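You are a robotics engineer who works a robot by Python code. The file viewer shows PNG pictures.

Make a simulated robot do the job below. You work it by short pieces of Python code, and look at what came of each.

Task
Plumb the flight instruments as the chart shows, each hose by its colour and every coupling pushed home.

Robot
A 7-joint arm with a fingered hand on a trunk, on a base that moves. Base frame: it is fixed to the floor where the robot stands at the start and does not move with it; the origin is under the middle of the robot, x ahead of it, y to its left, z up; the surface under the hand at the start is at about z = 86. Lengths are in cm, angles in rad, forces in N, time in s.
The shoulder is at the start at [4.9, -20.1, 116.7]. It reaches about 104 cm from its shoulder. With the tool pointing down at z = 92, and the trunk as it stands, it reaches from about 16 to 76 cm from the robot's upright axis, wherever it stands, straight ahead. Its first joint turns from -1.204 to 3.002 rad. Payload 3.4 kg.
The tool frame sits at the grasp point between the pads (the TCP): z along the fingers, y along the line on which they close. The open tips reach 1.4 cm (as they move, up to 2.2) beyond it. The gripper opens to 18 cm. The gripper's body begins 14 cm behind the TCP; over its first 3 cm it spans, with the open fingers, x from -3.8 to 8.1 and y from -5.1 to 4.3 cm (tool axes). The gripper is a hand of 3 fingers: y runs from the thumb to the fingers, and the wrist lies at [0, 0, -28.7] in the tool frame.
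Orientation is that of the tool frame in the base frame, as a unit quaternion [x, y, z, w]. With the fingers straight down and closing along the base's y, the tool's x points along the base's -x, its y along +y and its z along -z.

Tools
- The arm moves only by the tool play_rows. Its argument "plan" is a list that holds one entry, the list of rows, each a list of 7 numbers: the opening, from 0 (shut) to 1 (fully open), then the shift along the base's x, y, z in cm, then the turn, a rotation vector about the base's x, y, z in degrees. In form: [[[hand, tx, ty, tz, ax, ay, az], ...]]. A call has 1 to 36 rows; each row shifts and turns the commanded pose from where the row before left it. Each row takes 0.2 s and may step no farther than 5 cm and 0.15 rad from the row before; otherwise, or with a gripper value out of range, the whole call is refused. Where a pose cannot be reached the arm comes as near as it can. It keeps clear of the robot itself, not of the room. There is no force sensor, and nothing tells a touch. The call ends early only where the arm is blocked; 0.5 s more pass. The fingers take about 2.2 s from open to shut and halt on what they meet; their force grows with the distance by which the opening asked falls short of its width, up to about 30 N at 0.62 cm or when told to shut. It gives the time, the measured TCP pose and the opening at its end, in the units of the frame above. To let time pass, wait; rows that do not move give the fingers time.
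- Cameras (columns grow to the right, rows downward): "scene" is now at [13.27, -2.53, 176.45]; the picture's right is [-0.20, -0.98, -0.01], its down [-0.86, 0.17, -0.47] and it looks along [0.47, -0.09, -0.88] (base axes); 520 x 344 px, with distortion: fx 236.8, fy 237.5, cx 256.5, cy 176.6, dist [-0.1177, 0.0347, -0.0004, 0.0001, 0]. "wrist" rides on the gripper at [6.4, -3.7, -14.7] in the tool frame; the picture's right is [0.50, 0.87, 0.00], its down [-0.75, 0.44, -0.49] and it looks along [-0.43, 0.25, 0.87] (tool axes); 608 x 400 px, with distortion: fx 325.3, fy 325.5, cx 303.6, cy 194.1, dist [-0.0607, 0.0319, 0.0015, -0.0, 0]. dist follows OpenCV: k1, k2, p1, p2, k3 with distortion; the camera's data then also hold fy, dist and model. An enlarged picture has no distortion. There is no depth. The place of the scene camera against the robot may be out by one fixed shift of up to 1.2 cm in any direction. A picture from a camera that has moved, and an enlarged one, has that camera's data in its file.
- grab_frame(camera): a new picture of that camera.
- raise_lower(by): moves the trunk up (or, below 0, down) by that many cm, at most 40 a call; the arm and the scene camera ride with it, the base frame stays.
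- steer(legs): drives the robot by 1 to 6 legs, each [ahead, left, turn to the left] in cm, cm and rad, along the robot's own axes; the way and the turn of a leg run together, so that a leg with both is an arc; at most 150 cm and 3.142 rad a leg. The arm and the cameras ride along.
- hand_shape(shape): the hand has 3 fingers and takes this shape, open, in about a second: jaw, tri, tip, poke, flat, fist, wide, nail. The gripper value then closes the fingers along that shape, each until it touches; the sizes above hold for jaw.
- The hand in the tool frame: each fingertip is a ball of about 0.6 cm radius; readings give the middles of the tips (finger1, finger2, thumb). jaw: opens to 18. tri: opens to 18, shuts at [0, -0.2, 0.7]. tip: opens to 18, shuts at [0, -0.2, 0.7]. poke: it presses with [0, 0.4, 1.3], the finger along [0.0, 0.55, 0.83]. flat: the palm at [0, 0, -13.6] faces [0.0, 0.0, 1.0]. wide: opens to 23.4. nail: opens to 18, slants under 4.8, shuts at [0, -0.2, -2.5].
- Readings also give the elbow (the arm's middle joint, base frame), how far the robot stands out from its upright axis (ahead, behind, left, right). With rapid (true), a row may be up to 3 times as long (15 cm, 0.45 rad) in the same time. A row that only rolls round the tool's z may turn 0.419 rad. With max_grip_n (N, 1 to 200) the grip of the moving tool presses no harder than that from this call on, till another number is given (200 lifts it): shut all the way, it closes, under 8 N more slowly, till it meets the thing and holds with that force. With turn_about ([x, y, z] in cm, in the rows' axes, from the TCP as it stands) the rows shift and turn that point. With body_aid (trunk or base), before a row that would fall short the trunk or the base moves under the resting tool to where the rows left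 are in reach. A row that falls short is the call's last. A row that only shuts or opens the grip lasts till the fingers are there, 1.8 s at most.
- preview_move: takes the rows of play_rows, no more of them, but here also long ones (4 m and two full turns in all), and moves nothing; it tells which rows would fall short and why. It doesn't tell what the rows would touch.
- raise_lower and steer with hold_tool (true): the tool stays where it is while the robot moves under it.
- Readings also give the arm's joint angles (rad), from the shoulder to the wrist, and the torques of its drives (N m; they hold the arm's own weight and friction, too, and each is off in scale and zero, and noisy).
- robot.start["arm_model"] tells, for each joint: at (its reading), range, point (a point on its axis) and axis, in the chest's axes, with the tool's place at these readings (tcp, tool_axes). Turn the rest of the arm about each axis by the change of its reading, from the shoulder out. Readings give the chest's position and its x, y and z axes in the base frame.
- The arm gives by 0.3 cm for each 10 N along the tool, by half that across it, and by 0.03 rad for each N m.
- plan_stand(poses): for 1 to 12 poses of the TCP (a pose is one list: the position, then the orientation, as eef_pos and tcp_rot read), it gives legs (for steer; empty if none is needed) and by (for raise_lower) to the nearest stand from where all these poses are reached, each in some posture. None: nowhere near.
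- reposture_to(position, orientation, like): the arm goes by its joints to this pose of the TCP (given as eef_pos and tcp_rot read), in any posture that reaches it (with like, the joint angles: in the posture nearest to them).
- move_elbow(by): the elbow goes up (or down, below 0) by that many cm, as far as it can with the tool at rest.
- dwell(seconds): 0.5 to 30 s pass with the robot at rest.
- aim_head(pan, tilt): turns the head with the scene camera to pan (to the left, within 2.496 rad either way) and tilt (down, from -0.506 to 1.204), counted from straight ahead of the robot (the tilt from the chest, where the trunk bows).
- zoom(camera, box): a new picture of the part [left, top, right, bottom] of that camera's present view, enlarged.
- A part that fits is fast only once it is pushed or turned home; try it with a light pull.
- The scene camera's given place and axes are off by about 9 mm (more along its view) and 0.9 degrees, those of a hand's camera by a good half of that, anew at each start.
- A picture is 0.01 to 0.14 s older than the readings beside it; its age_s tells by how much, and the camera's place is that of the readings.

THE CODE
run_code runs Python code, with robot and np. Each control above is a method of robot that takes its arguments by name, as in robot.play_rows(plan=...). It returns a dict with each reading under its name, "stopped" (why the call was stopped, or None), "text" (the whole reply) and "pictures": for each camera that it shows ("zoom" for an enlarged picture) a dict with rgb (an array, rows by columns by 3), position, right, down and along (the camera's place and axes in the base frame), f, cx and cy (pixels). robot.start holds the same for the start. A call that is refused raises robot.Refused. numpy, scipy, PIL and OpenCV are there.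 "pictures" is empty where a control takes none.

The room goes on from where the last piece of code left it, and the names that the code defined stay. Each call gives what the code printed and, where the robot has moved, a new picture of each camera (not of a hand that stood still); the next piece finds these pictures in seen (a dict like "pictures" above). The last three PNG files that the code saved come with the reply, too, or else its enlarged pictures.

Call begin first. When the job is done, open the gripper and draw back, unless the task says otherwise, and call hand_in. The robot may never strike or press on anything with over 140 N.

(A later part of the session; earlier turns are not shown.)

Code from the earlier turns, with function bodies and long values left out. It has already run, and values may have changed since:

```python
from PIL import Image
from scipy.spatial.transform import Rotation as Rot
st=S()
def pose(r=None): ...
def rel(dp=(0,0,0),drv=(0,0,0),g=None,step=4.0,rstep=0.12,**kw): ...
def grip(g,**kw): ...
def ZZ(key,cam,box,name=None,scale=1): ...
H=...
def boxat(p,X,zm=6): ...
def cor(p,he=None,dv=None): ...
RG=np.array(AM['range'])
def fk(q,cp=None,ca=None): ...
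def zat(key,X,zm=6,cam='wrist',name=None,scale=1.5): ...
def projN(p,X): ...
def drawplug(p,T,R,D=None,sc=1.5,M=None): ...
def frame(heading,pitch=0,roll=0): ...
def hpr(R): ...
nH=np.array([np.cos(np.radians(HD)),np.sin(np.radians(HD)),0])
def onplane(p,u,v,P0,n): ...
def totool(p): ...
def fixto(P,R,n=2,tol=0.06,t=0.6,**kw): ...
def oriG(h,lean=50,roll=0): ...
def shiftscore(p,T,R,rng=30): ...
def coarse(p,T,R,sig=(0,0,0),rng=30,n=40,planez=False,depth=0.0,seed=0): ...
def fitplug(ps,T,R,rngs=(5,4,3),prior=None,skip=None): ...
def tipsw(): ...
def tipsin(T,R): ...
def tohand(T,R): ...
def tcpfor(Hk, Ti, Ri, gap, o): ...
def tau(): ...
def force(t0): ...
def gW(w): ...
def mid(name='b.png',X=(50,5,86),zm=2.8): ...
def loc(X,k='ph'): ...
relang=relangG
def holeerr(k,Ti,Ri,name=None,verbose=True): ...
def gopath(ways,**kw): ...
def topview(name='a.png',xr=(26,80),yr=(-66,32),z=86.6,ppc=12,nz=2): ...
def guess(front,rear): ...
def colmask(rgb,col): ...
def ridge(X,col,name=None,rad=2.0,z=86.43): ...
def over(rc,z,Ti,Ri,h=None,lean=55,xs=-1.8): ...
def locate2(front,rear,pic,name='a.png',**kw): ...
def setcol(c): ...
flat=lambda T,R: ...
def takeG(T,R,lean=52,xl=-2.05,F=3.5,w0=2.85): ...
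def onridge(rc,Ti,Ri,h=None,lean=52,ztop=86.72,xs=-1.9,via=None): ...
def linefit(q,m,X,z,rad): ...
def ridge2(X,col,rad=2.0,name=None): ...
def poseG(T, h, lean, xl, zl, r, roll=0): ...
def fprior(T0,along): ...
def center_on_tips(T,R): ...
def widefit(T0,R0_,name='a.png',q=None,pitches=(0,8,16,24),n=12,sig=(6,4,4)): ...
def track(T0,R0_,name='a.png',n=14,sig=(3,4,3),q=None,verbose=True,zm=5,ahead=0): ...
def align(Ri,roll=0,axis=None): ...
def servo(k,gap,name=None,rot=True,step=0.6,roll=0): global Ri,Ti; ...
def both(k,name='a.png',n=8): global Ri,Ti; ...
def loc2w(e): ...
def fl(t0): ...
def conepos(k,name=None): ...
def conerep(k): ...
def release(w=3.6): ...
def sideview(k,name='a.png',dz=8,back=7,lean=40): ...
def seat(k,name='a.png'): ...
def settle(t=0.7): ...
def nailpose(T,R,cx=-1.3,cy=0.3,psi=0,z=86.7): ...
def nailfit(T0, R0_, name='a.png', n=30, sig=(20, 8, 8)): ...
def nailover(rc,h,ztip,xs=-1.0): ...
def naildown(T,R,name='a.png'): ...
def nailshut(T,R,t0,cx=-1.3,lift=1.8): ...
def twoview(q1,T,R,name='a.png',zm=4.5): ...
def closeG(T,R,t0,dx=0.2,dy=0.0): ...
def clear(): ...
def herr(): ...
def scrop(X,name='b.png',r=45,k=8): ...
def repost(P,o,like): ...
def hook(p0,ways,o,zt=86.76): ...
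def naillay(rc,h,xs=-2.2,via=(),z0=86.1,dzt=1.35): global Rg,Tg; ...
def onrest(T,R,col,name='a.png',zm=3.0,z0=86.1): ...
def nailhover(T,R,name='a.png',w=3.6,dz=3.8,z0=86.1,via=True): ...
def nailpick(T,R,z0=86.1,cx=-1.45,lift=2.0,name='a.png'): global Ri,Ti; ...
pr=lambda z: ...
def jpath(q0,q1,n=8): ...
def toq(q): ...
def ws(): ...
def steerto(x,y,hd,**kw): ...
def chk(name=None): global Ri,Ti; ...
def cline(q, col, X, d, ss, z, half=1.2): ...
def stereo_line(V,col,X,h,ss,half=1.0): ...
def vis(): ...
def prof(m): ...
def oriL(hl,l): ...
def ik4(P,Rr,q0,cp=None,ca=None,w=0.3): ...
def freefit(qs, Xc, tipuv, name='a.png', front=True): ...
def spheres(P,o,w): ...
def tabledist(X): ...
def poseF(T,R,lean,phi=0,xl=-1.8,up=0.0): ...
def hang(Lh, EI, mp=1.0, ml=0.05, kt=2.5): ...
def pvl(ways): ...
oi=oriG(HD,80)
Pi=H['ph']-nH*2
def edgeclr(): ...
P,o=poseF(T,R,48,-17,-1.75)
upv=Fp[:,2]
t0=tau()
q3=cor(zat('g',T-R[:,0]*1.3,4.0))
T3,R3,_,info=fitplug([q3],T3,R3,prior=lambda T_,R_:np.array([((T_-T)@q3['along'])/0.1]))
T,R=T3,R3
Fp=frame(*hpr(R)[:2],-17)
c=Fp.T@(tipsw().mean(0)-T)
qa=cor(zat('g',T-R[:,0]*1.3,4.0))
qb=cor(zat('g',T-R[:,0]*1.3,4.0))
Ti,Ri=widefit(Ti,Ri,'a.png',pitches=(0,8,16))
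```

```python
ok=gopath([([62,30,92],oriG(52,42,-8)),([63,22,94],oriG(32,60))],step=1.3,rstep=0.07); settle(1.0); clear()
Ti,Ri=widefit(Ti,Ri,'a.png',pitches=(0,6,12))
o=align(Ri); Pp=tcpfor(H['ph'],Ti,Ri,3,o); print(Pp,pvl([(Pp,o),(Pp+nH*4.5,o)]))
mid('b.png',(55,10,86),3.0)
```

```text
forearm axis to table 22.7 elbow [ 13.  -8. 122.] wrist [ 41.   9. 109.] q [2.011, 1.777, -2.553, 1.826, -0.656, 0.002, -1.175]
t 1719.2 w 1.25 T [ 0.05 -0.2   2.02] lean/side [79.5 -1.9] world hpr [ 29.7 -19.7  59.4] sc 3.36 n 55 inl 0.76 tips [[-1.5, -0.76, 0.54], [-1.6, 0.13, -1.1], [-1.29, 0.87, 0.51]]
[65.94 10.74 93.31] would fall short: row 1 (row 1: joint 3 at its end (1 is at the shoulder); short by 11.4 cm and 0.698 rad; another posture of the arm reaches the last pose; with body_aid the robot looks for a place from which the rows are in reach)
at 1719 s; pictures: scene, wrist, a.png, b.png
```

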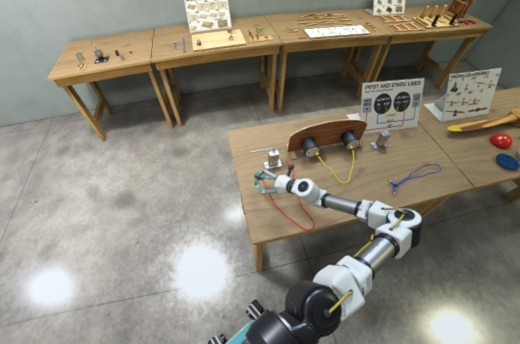

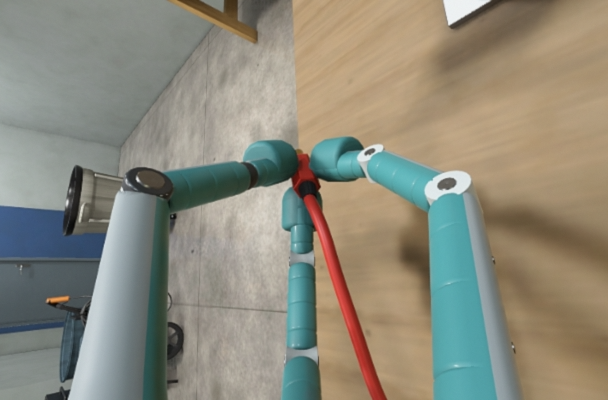

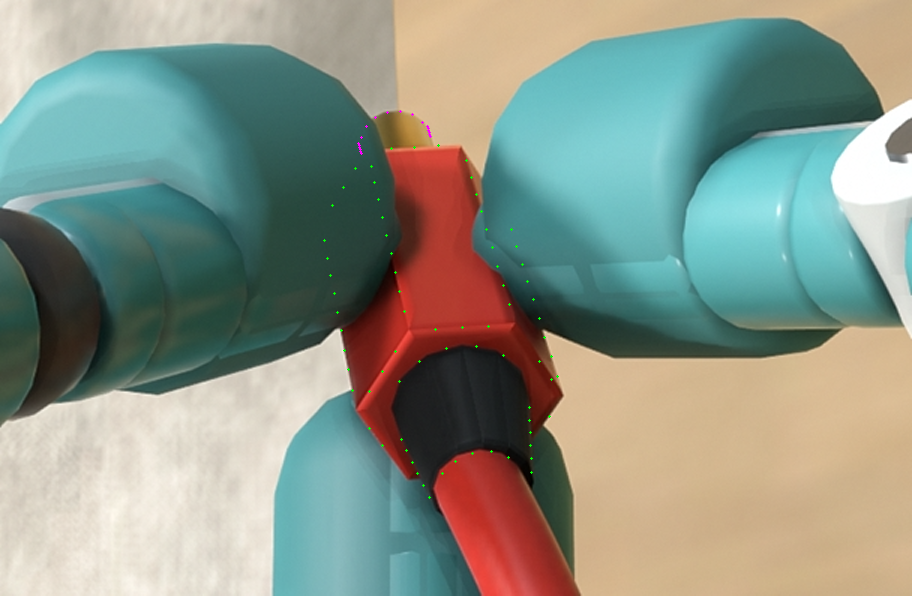

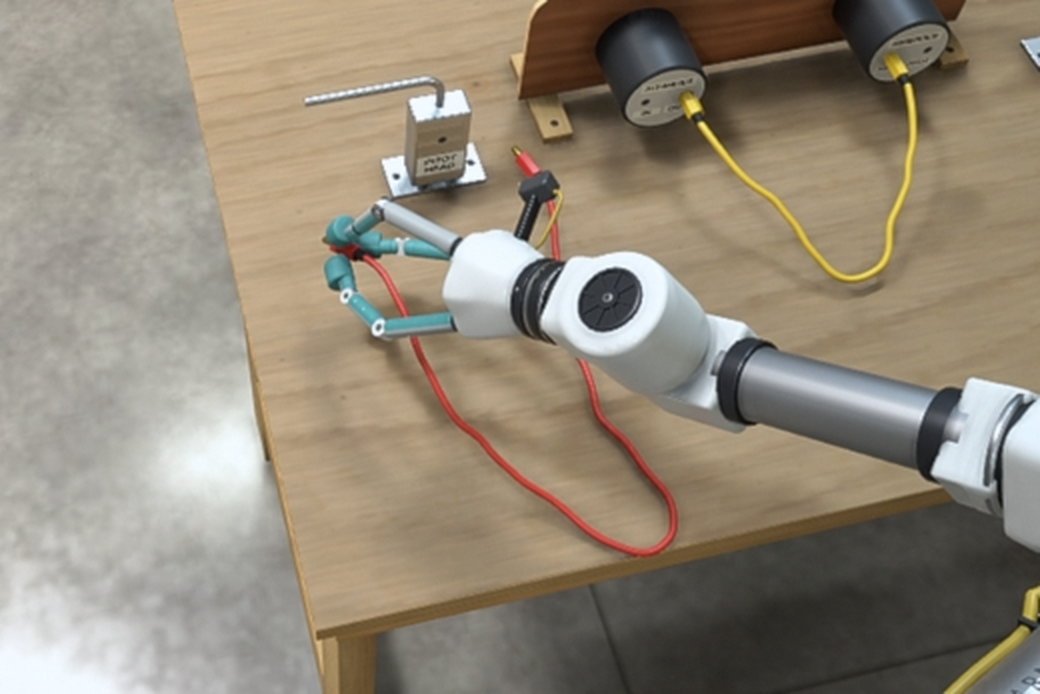

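```python
def selfmotion(P,Rr,q0,cp=None,ca=None,n=40,ds=0.12,every=3):
    cp=np.array(st.last['chest position']) if cp is None else cp; ca=np.array(st.last['chest axes']).T if ca is None else ca
    def err(q):
        p,R_,_=fk(q,cp,ca); return np.r_[(p-P)/30,(R_*Rr.inv()).as_rotvec()]
    def J(q): return np.array([(err(q+np.eye(7)[i]*1e-4)-err(q))/1e-4 for i in range(7)]).T
    def proj_(q):
        for _ in range(30):
            e=err(q)
            if np.linalg.norm(e)<1e-4: break
            d=np.linalg.pinv(J(q))@e; q=q-d*min(1,0.3/np.linalg.norm(d))
        return q
    q0=proj_(np.array(q0,float)); out=[]
    for sg in (-1,1):
        q=q0.copy(); v0=np.linalg.svd(J(q))[2][-1]*sg; L=[]
        for i in range(n):
            v=np.linalg.svd(J(q))[2][-1]; v*=np.sign(v@v0); v0=v; q=proj_(q+v*ds); L.append(q)
        out+=L[::-1]+[q0] if sg<0 else L
    for q in out[::every]:
        m=np.min(np.minimum(q-RG[:,0],RG[:,1]-q)); pts=fk(q,cp,ca)[2]
        if m>-0.15: print(q.round(2),'m %.2f'%m,'elbow',pts[3].round(0),'clr %.1f'%tabledist(pts[3]+(pts[5]-pts[3])*np.linspace(0,1,15)[:,None]).min())
q0=np.array(st.last['joint angles'])
print('now'); selfmotion(*pose(),q0,n=36,ds=0.2)
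print('ins'); selfmotion(Pp+nH*3,o,q0,n=36,ds=0.2)
print('ins other'); selfmotion(Pp+nH*3,o,[0.06,0.11,0.86,1.68,-2.25,0.51,-0.83],n=24,ds=0.2)
```

```text
now
[ 2.13  1.82 -2.67  1.96  0.15 -0.13 -2.03] m -0.10 elbow [ 12.  -8. 120.] clr 22.4
[ 2.06  1.79 -2.62  1.88 -0.24 -0.05 -1.6 ] m -0.06 elbow [ 12.  -8. 121.] clr 22.4
[ 2.07  1.78 -2.61  1.81 -0.65  0.02 -1.18] m -0.04 elbow [ 13.  -8. 122.] clr 22.4
[ 2.2   1.82 -2.64  1.75 -1.07  0.13 -0.8 ] m -0.08 elbow [ 12.  -7. 120.] clr 22.4
[ 2.47  1.97 -2.71  1.73 -1.44  0.34 -0.56] m -0.14 elbow [ 10.  -6. 115.] clr 22.4
[ 2.75  2.25 -2.65  1.73 -1.71  0.68 -0.56] m -0.08 elbow [  8.  -2. 105.] clr 21.3
[ 2.99  2.56 -2.49  1.74 -1.92  1.03 -0.68] m -0.02 elbow [ 8.  7. 96.] clr 18.0
ins
ins other
[ 1.5   0.04  2.45  1.78 -2.9   1.45 -2.38] m -0.04 elbow [ 39.  40. 121.] clr 12.5
[ 1.22 -0.14  2.15  1.74 -2.69  1.35 -2.05] m 0.17 elbow [ 34.  45. 111.] clr 12.5
[ 0.92 -0.22  1.82  1.71 -2.52  1.2  -1.75] m 0.18 elbow [ 28.  45. 102.] clr 12.5
[ 0.6  -0.2   1.47  1.69 -2.38  1.01 -1.47] m 0.20 elbow [21. 41. 95.] clr 11.3
[ 0.3  -0.08  1.14  1.68 -2.28  0.8  -1.17] m 0.32 elbow [14. 34. 90.] clr 10.0
[ 0.05  0.13  0.87  1.67 -2.26  0.58 -0.81] m 0.53 elbow [ 8. 24. 89.] clr 10.1
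[-0.13  0.35  0.68  1.69 -2.4   0.43 -0.37] m 0.47 elbow [ 6. 14. 92.] clr 10.8
[-0.24  0.53  0.58  1.74 -2.65  0.38  0.11] m 0.21 elbow [ 5.  8. 95.] clr 11.7
[-0.32  0.69  0.5   1.79 -2.95  0.4   0.58] m -0.09 elbow [ 6.  3. 99.] clr 12.5
at 1719 s; pictures: none, as the robot has not moved
```

```python
r=robot.raise_lower(by=-11,hold_tool=True); st.last=r; print(r['stopped']); settle(0.8); clear(); print(pose()[0],st.last['chest position'],st.last['grip_width'])
print(pvl([(Pp,o),(Pp+nH*4.5,o)]))
q0=np.array(st.last['joint angles'])
print('ins'); selfmotion(Pp+nH*3,o,q0,n=36,ds=0.2)
```

```text
None
   forearm axis to table 22.8 elbow [ 12.  -7. 121.] wrist [ 41.   9. 109.] q [1.107, 1.89, -1.497, 1.986, -0.627, 0.054, -1.005]
[62.91 21.86 94.01] [-4.24, 47.5, 116.23] 1.24
every row is in reach
ins
[-0.91  2.71 -0.82  1.99 -0.4  -1.42  0.52] m -0.14 elbow [ 39.  25. 132.] clr 12.5
[-0.66  2.4  -0.69  1.96 -0.56 -1.27  0.15] m 0.17 elbow [ 34.  12. 134.] clr 12.5
[-0.37  2.08 -0.67  1.94 -0.66 -1.09 -0.2 ] m 0.48 elbow [ 27.   2. 130.] clr 12.5
[ 0.03  1.86 -0.85  1.94 -0.7  -0.94 -0.48] m 0.57 elbow [ 21.  -4. 125.] clr 12.5
[ 0.48  1.77 -1.19  1.94 -0.7  -0.87 -0.63] m 0.57 elbow [ 19.  -6. 121.] clr 12.5
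[ 0.93  1.74 -1.57  1.94 -0.69 -0.83 -0.72] m 0.57 elbow [ 17.  -6. 118.] clr 12.5
[ 1.38  1.74 -1.96  1.94 -0.68 -0.79 -0.81] m 0.57 elbow [ 16.  -7. 116.] clr 12.5
[ 1.82  1.79 -2.34  1.94 -0.66 -0.74 -0.93] m 0.23 elbow [ 14.  -7. 113.] clr 12.5
[ 2.25  1.9  -2.65  1.95 -0.6  -0.68 -1.16] m -0.08 elbow [ 12.  -7. 108.] clr 12.5
at 1723 s; pictures: scene, wrist
```

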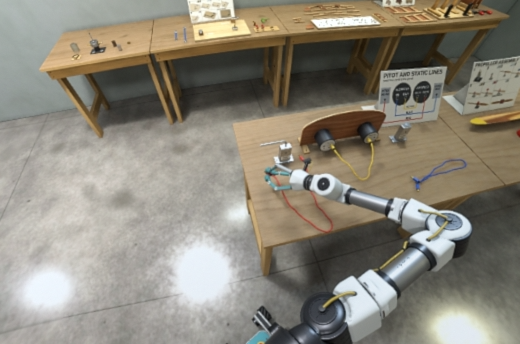

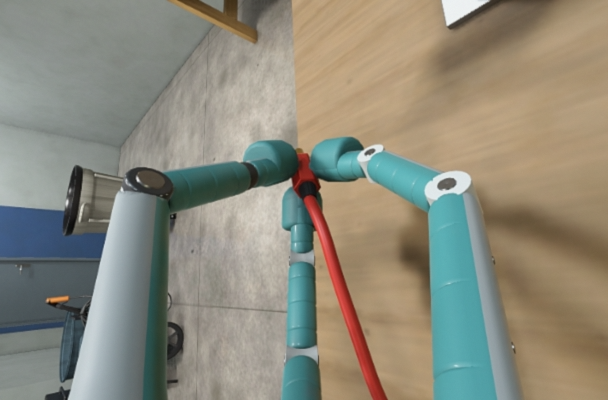

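```python
k='ph'
Ti,Ri=track(Ti,Ri,None); o=align(Ri); Pp=tcpfor(H[k],Ti,Ri,3,o); P0,o0=pose()
om=Rot.from_rotvec((o*o0.inv()).as_rotvec()*0.55)*o0
gopath([((Pp+P0)/2+[0,0,0.5],om),(Pp,o)],step=1.3,rstep=0.07); settle(0.8); clear()
Ti,Ri=track(Ti,Ri,'a.png'); e,Hm=holeerr(k,Ti,Ri,'b.png'); mid('c.png',(55,10,86),3.0)
```

```text
t 1722.8 w 1.24 T [ 0.14 -0.26  2.11] lean/side [78.7 -3.5] world hpr [ 28.  -18.9  58.7] sc 3.74 n 56 inl 0.79 tips [[-1.59, -0.75, 0.48], [-1.61, 0.08, -1.17], [-1.38, 0.88, 0.45]]
   forearm axis to table 13.1 elbow [ 13.  -7. 117.] wrist [37. 12. 99.] q [1.304, 1.822, -1.915, 2.04, -0.719, -0.792, -0.815]
t 1726.4 w 1.25 T [ 0.01 -0.15  2.09] lean/side [80.1 -1.4] world hpr [-3.1 -1.5 59.8] sc 3.92 n 56 inl 0.86 tips [[-1.56, -0.74, 0.58], [-1.61, 0.24, -1.04], [-1.35, 0.9, 0.56]]
   hole found True off [-0.    0.07 -0.15]  hole-tip (gap,left,up) [ 3.11 -0.11  0.  ]
at 1726 s; pictures: scene, wrist, a.png, b.png, c.png
```

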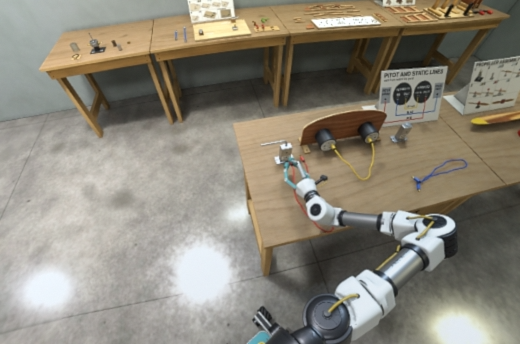

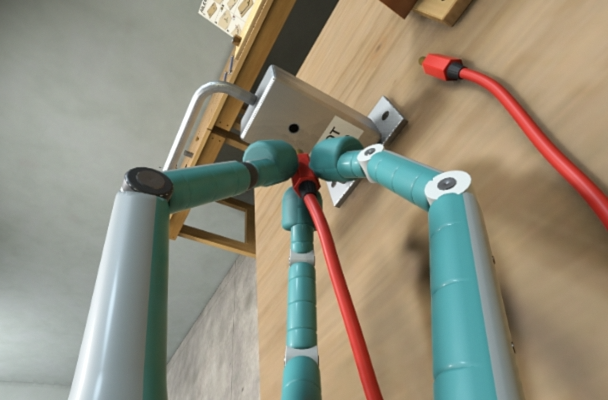

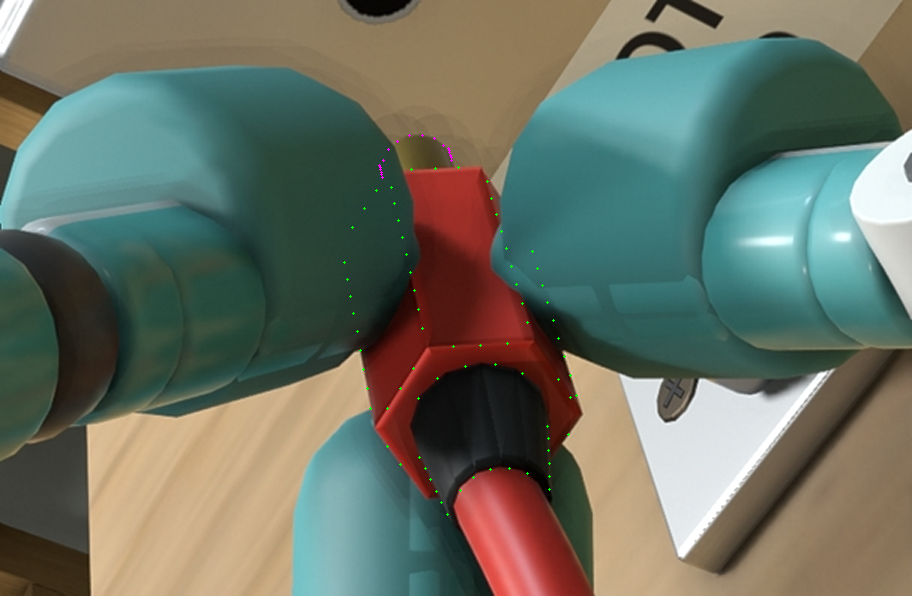

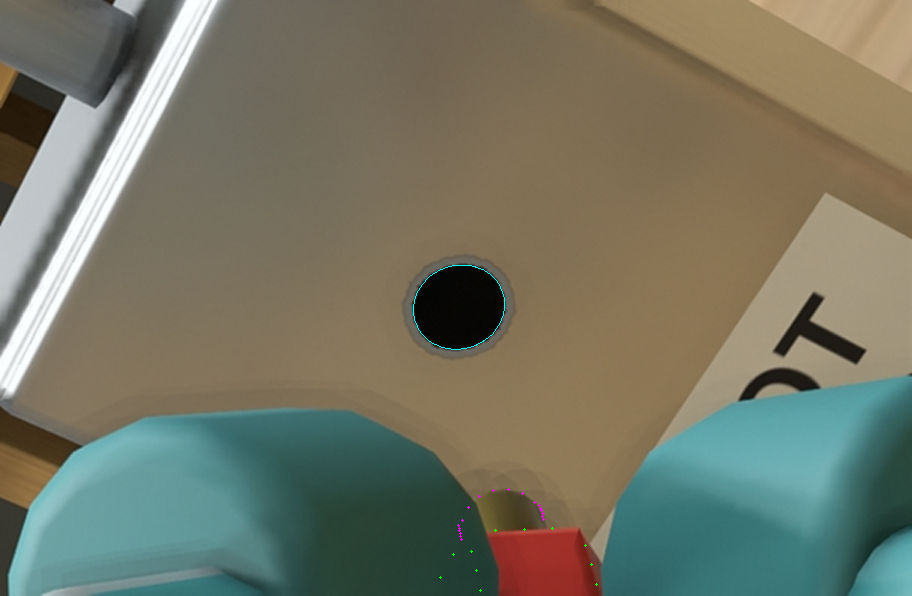

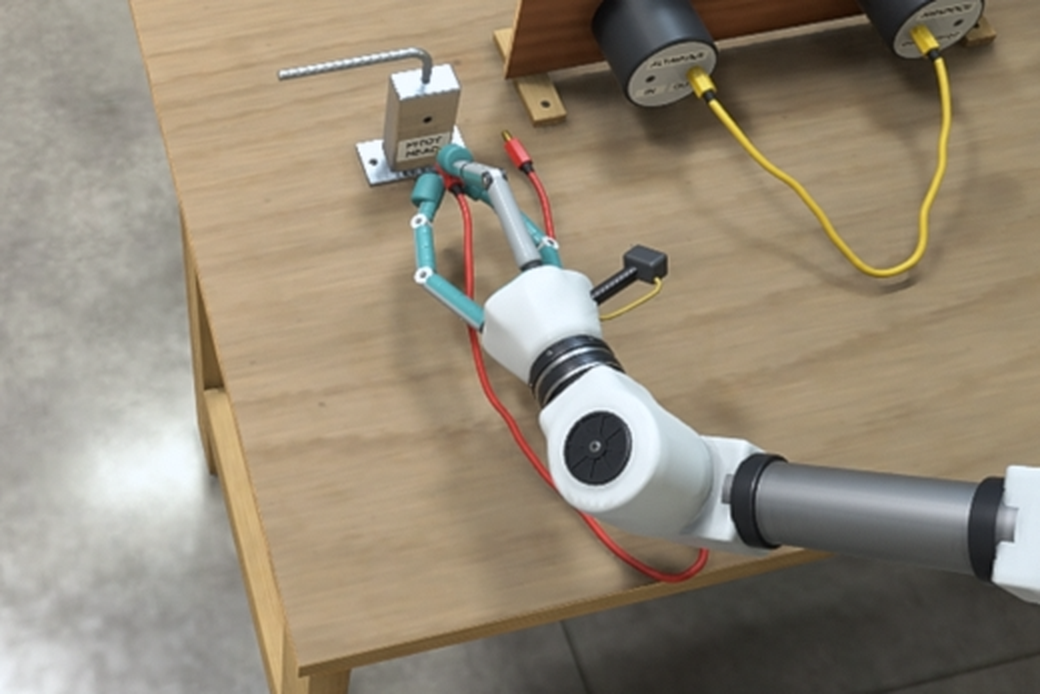

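```python
servo(k,1.2); Ti,Ri=track(Ti,Ri,None); e,Hm=holeerr(k,Ti,Ri,'b.png'); st.Hm=Hm; st.ref='aIN'
e=herr(); rel(loc2w([e[0]-0.45,e[1],e[2]]),step=0.25); settle(0.6); t0=tau()
e=both(k,'a.png'); clear()
```

```text
t 1726.4 w 1.25 T [ 0.01 -0.15  2.08] lean/side [80.1 -1.4] world hpr [-3.1 -1.5 59.8] sc 3.96 n 57 inl 0.86 tips [[-1.55, -0.74, 0.58], [-1.6, 0.24, -1.05], [-1.35, 0.9, 0.56]]
   hole found True off [ 0.    0.07 -0.15]  hole-tip (gap,left,up) [ 3.11 -0.11  0.  ]
t 1729.0 w 1.26 T [ 0.03 -0.08  1.91] lean/side [81.6  0.3] world hpr [-3.  -1.4 60.4] sc 3.58 n 54 inl 0.83 tips [[-1.39, -0.7, 0.53], [-1.39, 0.27, -1.11], [-1.2, 0.94, 0.51]]
   hole found True off [ 0.    0.05 -0.13]  hole-tip (gap,left,up) [ 1.22 -0.17 -0.01]
t 1736.1 w 1.25 T [-0.02 -0.28  2.18] lean/side [82.8  1. ] world hpr [-2.3 -2.6 64. ] sc 3.73 n 55 inl 0.84 tips [[-1.63, -0.88, 0.44], [-1.62, 0.06, -1.16], [-1.3, 0.8, 0.35]]
   hole True (gap,left,up) [ 0.25 -0.3   0.14]
   forearm axis to table 12.4 elbow [ 15.  -7. 116.] wrist [40. 12. 98.] q [1.306, 1.756, -1.902, 1.972, -0.695, -0.824, -0.805]
at 1737 s; pictures: scene, wrist, b.png, a.png
```

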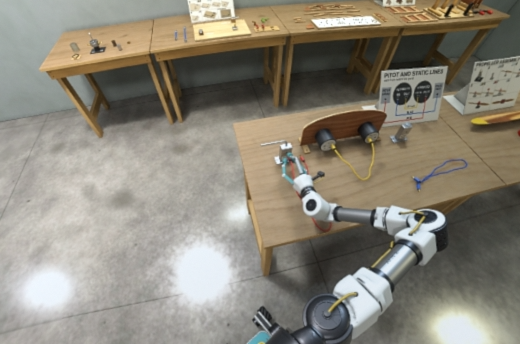

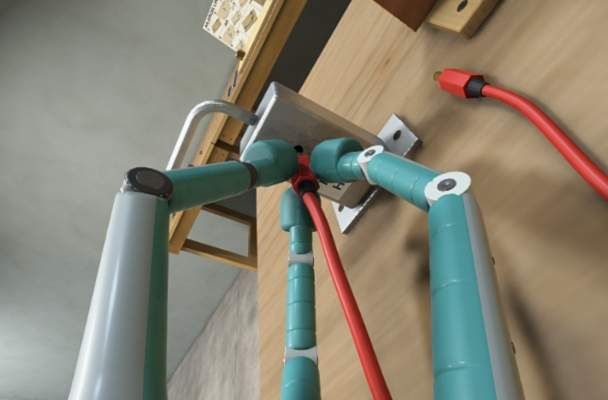

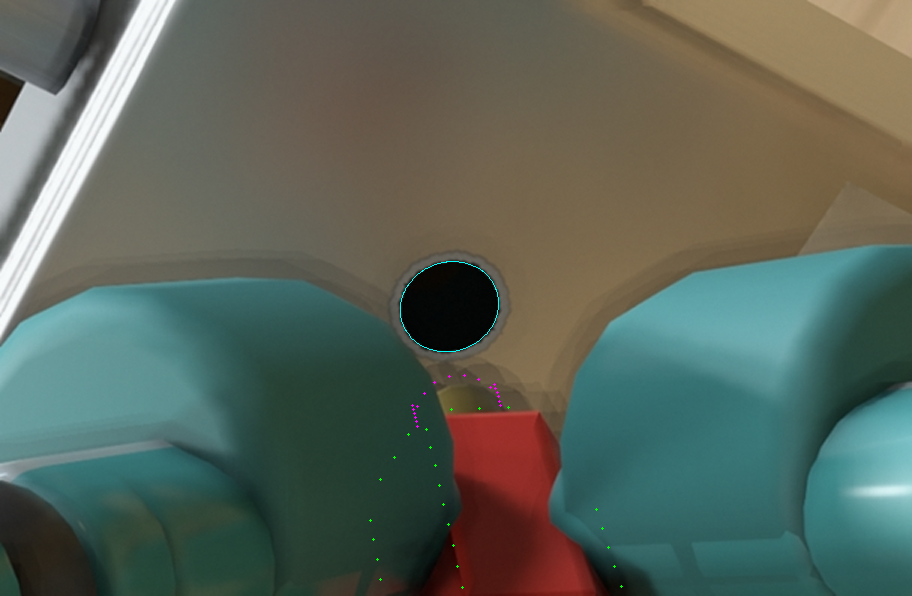

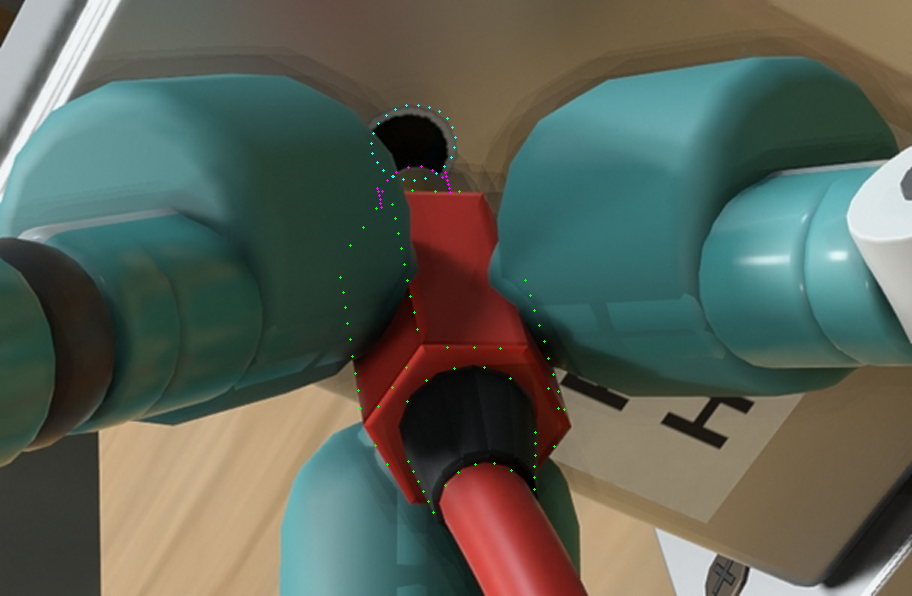

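```python
def cprior(T0,along,sd=0.04):
    c=np.array(st.last['fingertips']).mean(0)
    def f(T,R):
        d=R.T@(c-T); return np.array([d[1]/sd,d[2]/sd,((T-T0)@along)/0.5])
    return f
def track2(T0,R0_,name='a.png',n=16,sig=(3,2.5,2.5),zm=6,q=None):
    if q is None:
        b=boxat(st.w0,T0-R0_[:,0]*1.0,zm); st.qw=cor(ZZ('ih','wrist',b)); q=totool(st.qw)
    st.q=q; rs=np.random.RandomState(2); out=[]; c=np.array(st.last['fingertips']).mean(0)
    for i in range(n):
        R1=R0_@Rot.from_rotvec(rs.randn(3)*np.radians(sig)*(i>0)).as_matrix(); T1=c+R1[:,0]*((T0-c)@R1[:,0]+rs.randn()*0.1*(i>0))
        sc,sh=shiftscore(q,T1,R1,14); C=T1-R1[:,0]*1.5; out.append((sc,T1+onplane(q,*(projN(q,C)[0]+sh),C,q['along'])-C,R1))
    out.sort(key=lambda x:-x[0]); res=[]
    for sc,T1,R1 in out[:4]:
        T,R,_,info=fitplug([q],T1,R1,rngs=(6,4,3),prior=cprior(T1,q['along'])); res.append((shiftscore(q,T,R,0)[0]+info['inl']*0.5,T,R,info))
    res.sort(key=lambda x:-x[0])
    for sc,T,R,info in res[:3]: print('  sc %.2f'%sc,'T',T,'tip',T+R[:,0]*1.4,np.round(relang(R),1),'hpr',hpr(pose()[1].as_matrix()@R).round(1),info['n'],'%.2f'%info['inl'],'c',R.T@(c-T))
    _,T,R,_=res[0]
    if name: Image.fromarray(drawplug(q,T,R)).save(name)
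    return T,R
Ti,Ri=track2(Ti,Ri); print(herr())
```

```text
sc 3.45 T [-0.04 -0.25  2.31] tip [-0.07 -0.44  3.7 ] [82.3  1.2] hpr [-2.1 -2.1 62.2] 54 0.69 c [-1.64  0.04 -0.09]
  sc 3.42 T [-0.05 -0.26  2.31] tip [-0.08 -0.44  3.7 ] [82.3  1.2] hpr [-2.  -2.1 62.2] 54 0.70 c [-1.64  0.04 -0.09]
  sc 3.40 T [-0.05 -0.26  2.32] tip [-0.08 -0.45  3.71] [82.1  1.3] hpr [-2.  -2.  62.3] 54 0.70 c [-1.66  0.04 -0.08]
[ 0.12 -0.33  0.17]
at 1741 s; pictures: a.png
```

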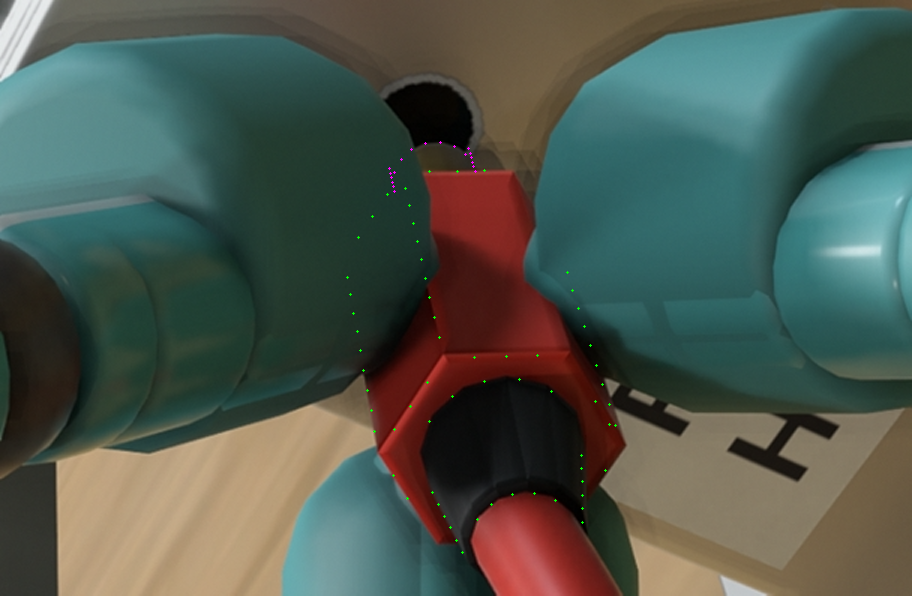

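```python
rel(loc2w([-0.4,0,0]),step=0.2)
o=align(Ri); fixto(tcpfor(st.Hm,Ti,Ri,0.6,o),o,2,step=0.3,rstep=0.03,tol=0.04)
Ti,Ri=track2(Ti,Ri); e,Hm=holeerr(k,Ti,Ri,'b.png'); print(herr())
```

```text
sc 3.62 T [ 0.02 -0.17  2.11] tip [-0.02 -0.32  3.5 ] [84.   1.4] hpr [-4.8 -2.1 60.7] 55 0.73 c [-1.39  0.03 -0.05]
  sc 3.26 T [ 0.09 -0.22  2.29] tip [ 0.12 -0.41  3.68] [82.4 -1.4] hpr [-7.7 -0.5 60.4] 58 0.52 c [-1.58  0.04 -0.04]
  sc 3.04 T [ 0.06 -0.19  2.24] tip [ 0.08 -0.36  3.63] [83.2 -0.6] hpr [-6.8 -1.3 60.6] 52 0.65 c [-1.53  0.04 -0.04]
   hole found False off [0. 0. 0.]  hole-tip (gap,left,up) [0.64 0.29 0.16]
[0.64 0.11 0.1 ]
at 1755 s; pictures: scene, wrist, a.png, b.png
```

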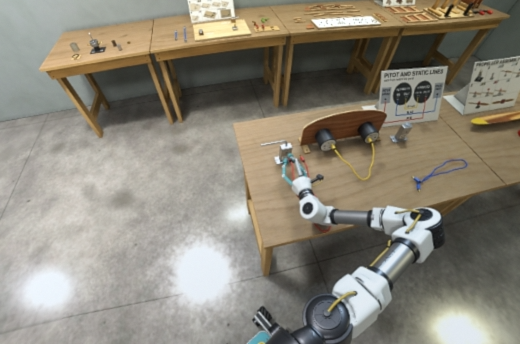

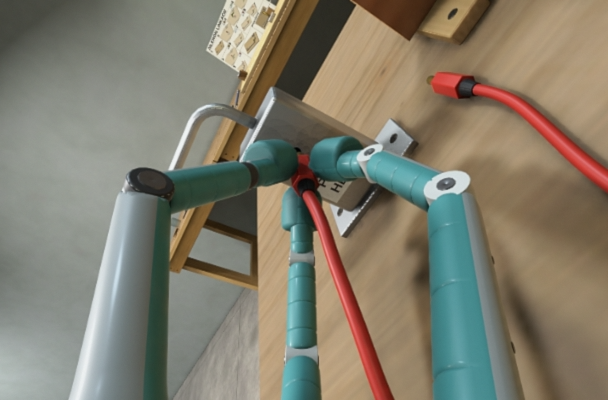

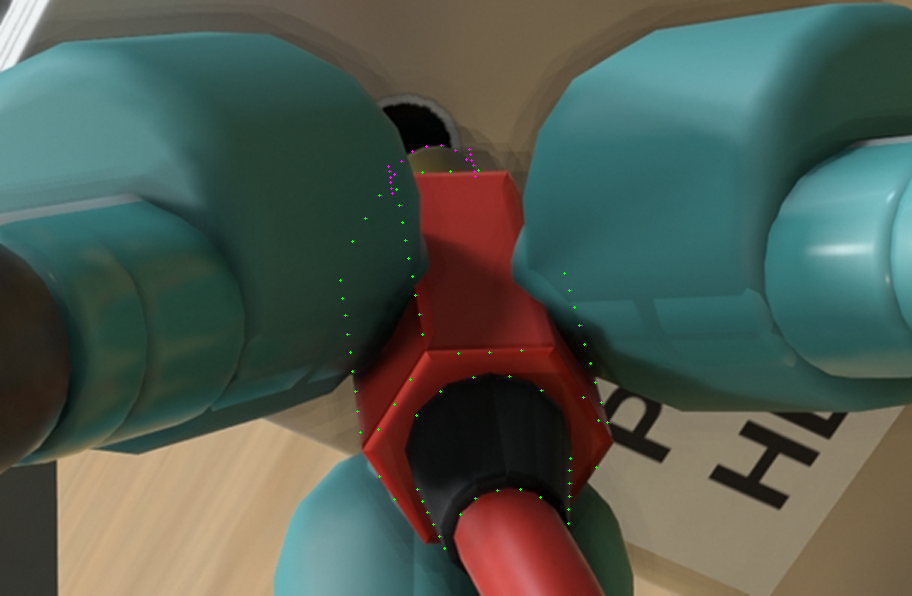

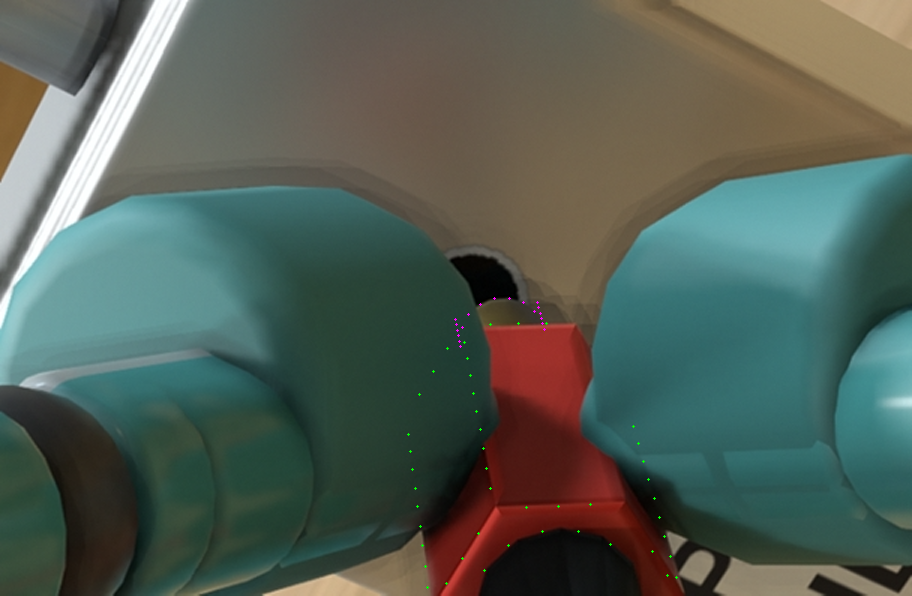

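```python
rel(loc2w([0.2,0.11,0.09]),step=0.15); settle(0.6); t0=tau(); e=herr(); print(e)
rel(loc2w([0.3,0.6*e[1],0.6*e[2]]),step=0.15)
for i in range(2):
    rel(loc2w([0.4,0,0]),step=0.15); settle(0.5); F=fl(t0); print('F',F,'tcp',loc(pose()[0],k),herr())
    if F[0]<-8: break
Ti,Ri=track2(Ti,Ri,n=8); print(herr()); scrop(H[k]-nH*2)
```

```text
[ 0.6  -0.07  0.09]
F [-0.96  0.23  0.01] tcp [-3.19 -0.19  0.14] [-0.31  0.07 -0.02]
F [-4.03  0.06  0.15] tcp [-2.93 -0.24  0.12] [-0.57  0.12 -0.  ]
  sc 3.56 T [-0.15 -0.08  1.84] tip [-0.26 -0.21  3.23] [84.7  4.5] hpr [-1.8 -2.8 60.4] 51 0.73 c [-1.19  0.05  0.01]
  sc 3.26 T [-0.09 -0.1   1.86] tip [-0.16 -0.25  3.25] [84.2  3.2] hpr [-3.1 -2.3 59.5] 49 0.69 c [-1.2   0.06 -0.02]
  sc 3.17 T [-0.09 -0.11  1.86] tip [-0.17 -0.26  3.25] [84.   3.2] hpr [-3.1 -2.1 59.7] 49 0.67 c [-1.2   0.06 -0.02]
[-0.29 -0.13  0.07]
at 1765 s; pictures: scene, wrist, a.png, b.png
```

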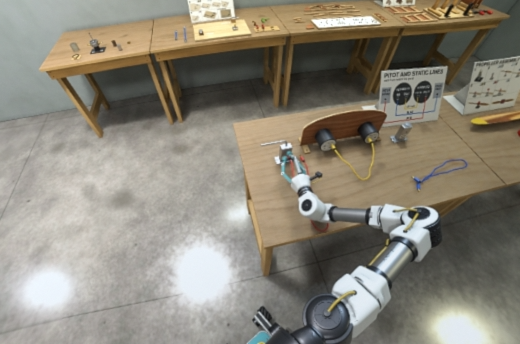

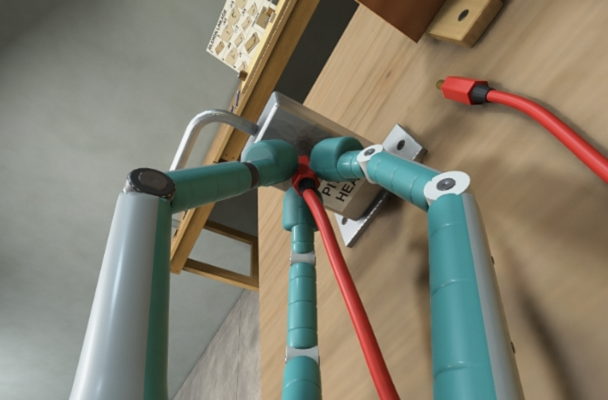

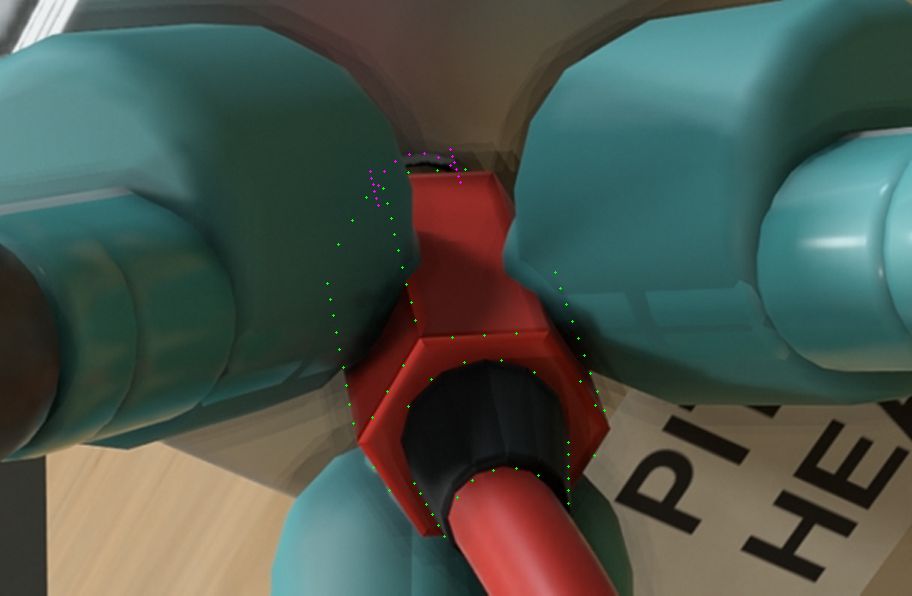

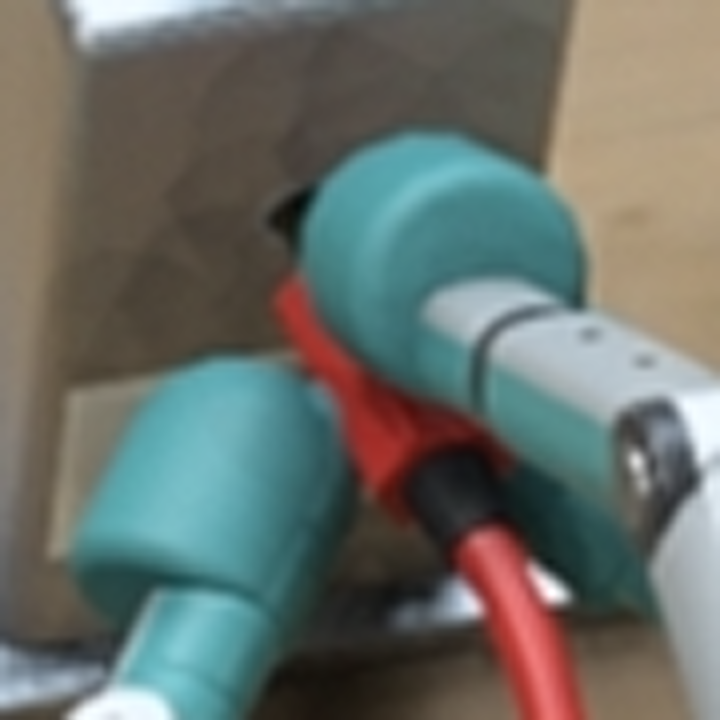

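```python
grip(0.0,max_grip_n=12); rel(loc2w([0.1,0.1,-0.04]),step=0.15)
for i in range(7):
    if i==2: grip(0.0,max_grip_n=16)
    rel(loc2w([0.25,0,0]),step=0.13); settle(0.5); F=fl(t0); print('F',F,'tcp',loc(pose()[0],k),'w',st.last['grip_width'])
    if F[0]<-21: break
Ti,Ri=track2(Ti,Ri,n=8); print(herr()); scrop(H[k]-nH*2); conerep(k)
```

```text
F [-3.2  -0.42  0.24] tcp [-2.7  -0.1   0.14] w 1.21
F [-6.36 -0.62 -0.11] tcp [-2.68  0.02  0.08] w 1.21
F [-9.07 -1.03 -0.25] tcp [-2.35 -0.09  0.12] w 1.34
F [-11.51  -0.79   0.41] tcp [-2.3  0.1  0.1] w 1.34
F [-14.13  -0.79  -0.01] tcp [-2.13  0.02  0.02] w 1.34
F [-12.56  -0.67  -0.42] tcp [-1.83 -0.13  0.18] w 1.37
F [-17.26  -0.25  -0.17] tcp [-1.84 -0.07 -0.01] w 1.38
  sc 3.19 T [-0.09 -0.17  1.92] tip [-0.13 -0.34  3.31] [83.   1.5] hpr [-4.6 -1.1 61.4] 48 0.67 c [-1.37 -0.05 -0.01]
  sc 3.19 T [-0.11 -0.15  1.84] tip [-0.17 -0.3   3.23] [83.8  2.6] hpr [-3.5 -1.9 61.3] 47 0.72 c [-1.29 -0.05 -0.02]
  sc 3.18 T [-0.12 -0.14  1.86] tip [-0.18 -0.29  3.25] [83.9  2.6] hpr [-3.6 -2.  61.1] 47 0.77 c [-1.31 -0.05 -0.01]
[-1.47 -0.17  0.08]
   cone back by -0.13 cm (ref shift [ 0.3 -0.9]) F [-17.26  -0.25  -0.17] tcp [-1.84 -0.07 -0.01]
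at 1776 s; pictures: scene, wrist, a.png, b.png
```

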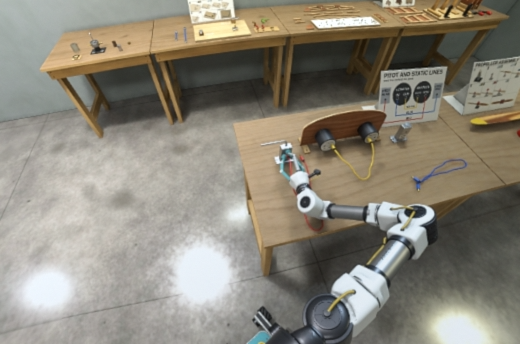

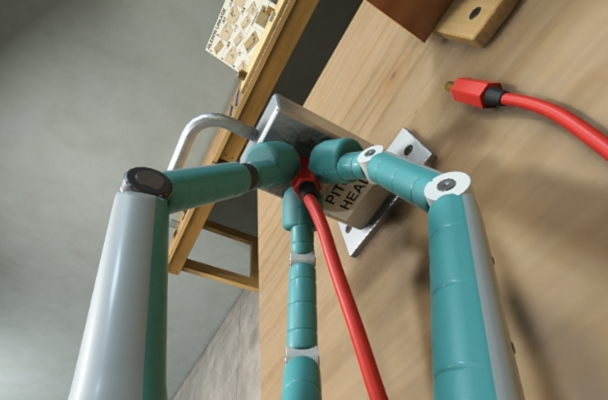

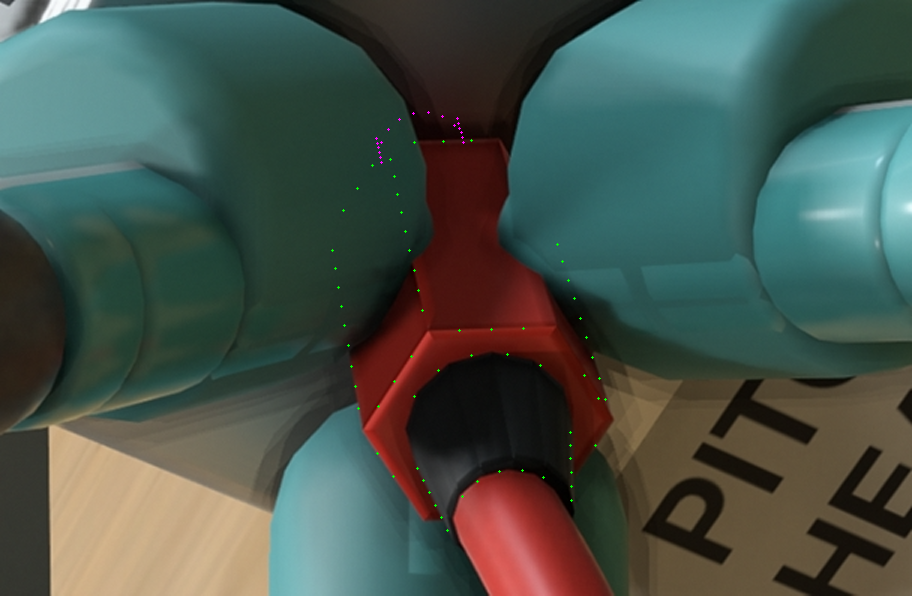

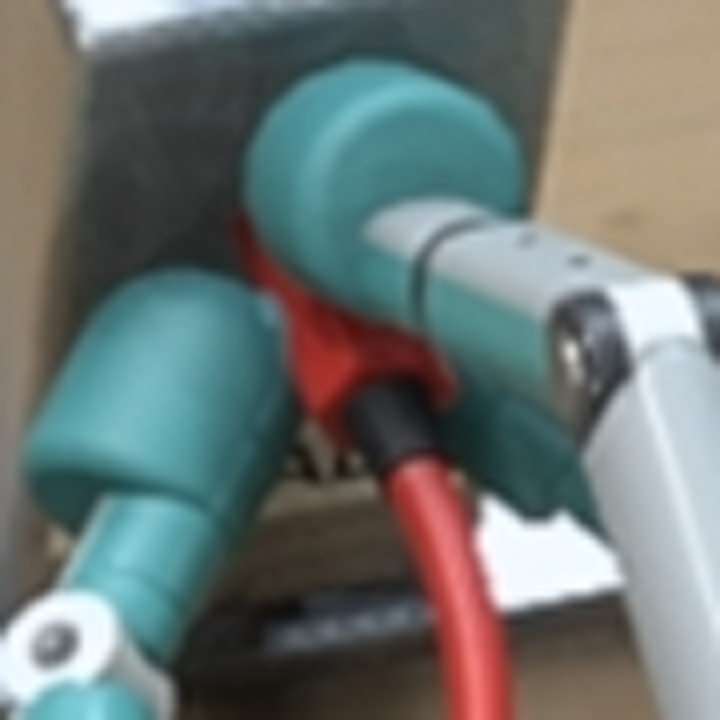

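```python
for i in range(3):
    rel(loc2w([0.2,0,0]),step=0.1); settle(0.5); conerep(k)
    if fl(t0)[0]<-22: break
for i in range(7):
    rel(loc2w([-0.3,0,0]),step=0.15); settle(0.5); conerep(k)
    if fl(t0)[0]>3.5: break
```

```text
cone back by -0.09 cm (ref shift [ 0.3 -0.8]) F [-19.6   -0.85  -0.37] tcp [-1.8  -0.05 -0.02]
   cone back by -0.10 cm (ref shift [ 0.3 -1. ]) F [-22.45  -0.51   0.97] tcp [-1.66  0.06  0.11]
   cone back by -0.12 cm (ref shift [ 0.3 -0.8]) F [-17.34  -0.03   1.14] tcp [-1.69  0.06  0.1 ]
   cone back by -0.11 cm (ref shift [ 0.3 -0.8]) F [-11.37  -0.54   1.4 ] tcp [-1.83  0.04  0.02]
   cone back by -0.07 cm (ref shift [ 0.6 -1. ]) F [-4.8   0.48 -0.25] tcp [-1.88  0.03  0.03]
   cone back by -0.08 cm (ref shift [ 0.5 -1. ]) F [ 2.39  1.67 -0.5 ] tcp [-1.88 -0.02  0.03]
   cone back by -0.07 cm (ref shift [ 0.5 -0.9]) F [6.59 1.21 0.49] tcp [-1.96 -0.16  0.03]
at 1785 s; pictures: scene, wrist, 2416_zoom.png, 2420_zoom.png, 2424_zoom.png
```

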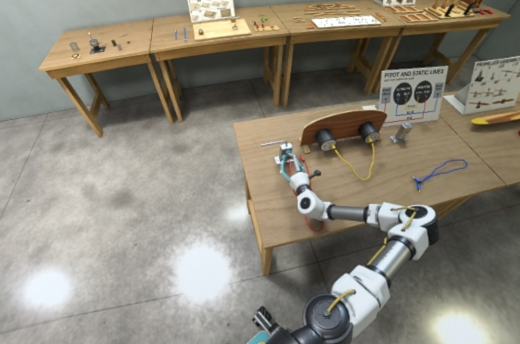

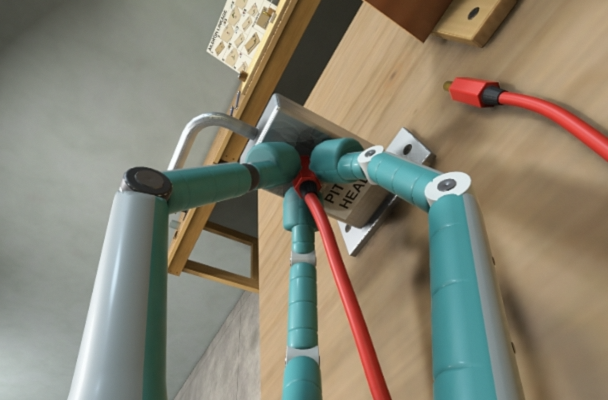

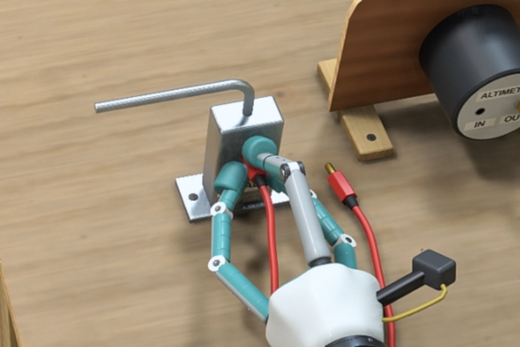

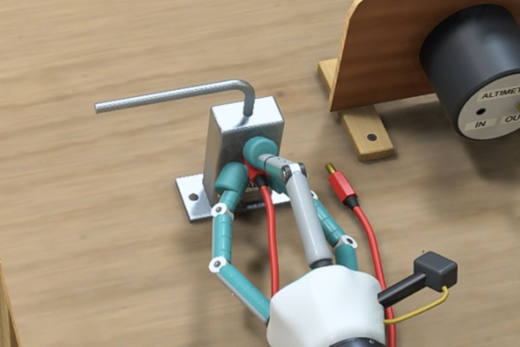

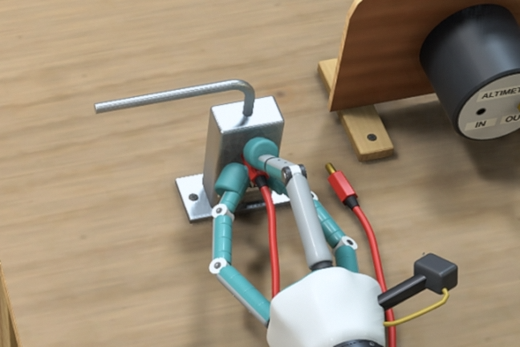

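```python
rel(loc2w([0.55,0,0]),step=0.12); settle(0.5); print(fl(t0)); release(); clear(); conerep(k); scrop(H[k]-nH*2,'a.png')
gopath([([56,2,108],oriG(20,62))],step=2.5,rstep=0.1); settle(0.6); clear()
gopath([([52,-18,114],oriG(20,62))],step=2.5,rstep=0.1); settle(0.6); clear()
topview('c.png',xr=(24,84),yr=(-30,40),ppc=11)
```

```text
[-5.27 -0.15  1.64]
   forearm axis to table 16.8 elbow [ 14.  -7. 117.] wrist [ 39.  14. 103.] q [1.328, 1.81, -1.827, 2.1, -0.553, -0.892, -0.962]
   cone back by -0.21 cm (ref shift [-0.2 -0.6]) F [-0.77 -0.57  0.3 ] tcp [-4.6   0.01  5.41]
   forearm axis to table 35.8 elbow [ -4.  -6. 126.] wrist [ 32.  -6. 122.] q [1.271, 2.323, -1.471, 1.93, -0.415, 0.393, -1.115]
   forearm axis to table 42.0 elbow [ -3.  -7. 124.] wrist [ 28. -26. 128.] q [1.309, 2.265, -1.435, 1.295, -0.283, 0.97, -1.316]
at 1797 s; pictures: scene, wrist, a.png, c.png
```

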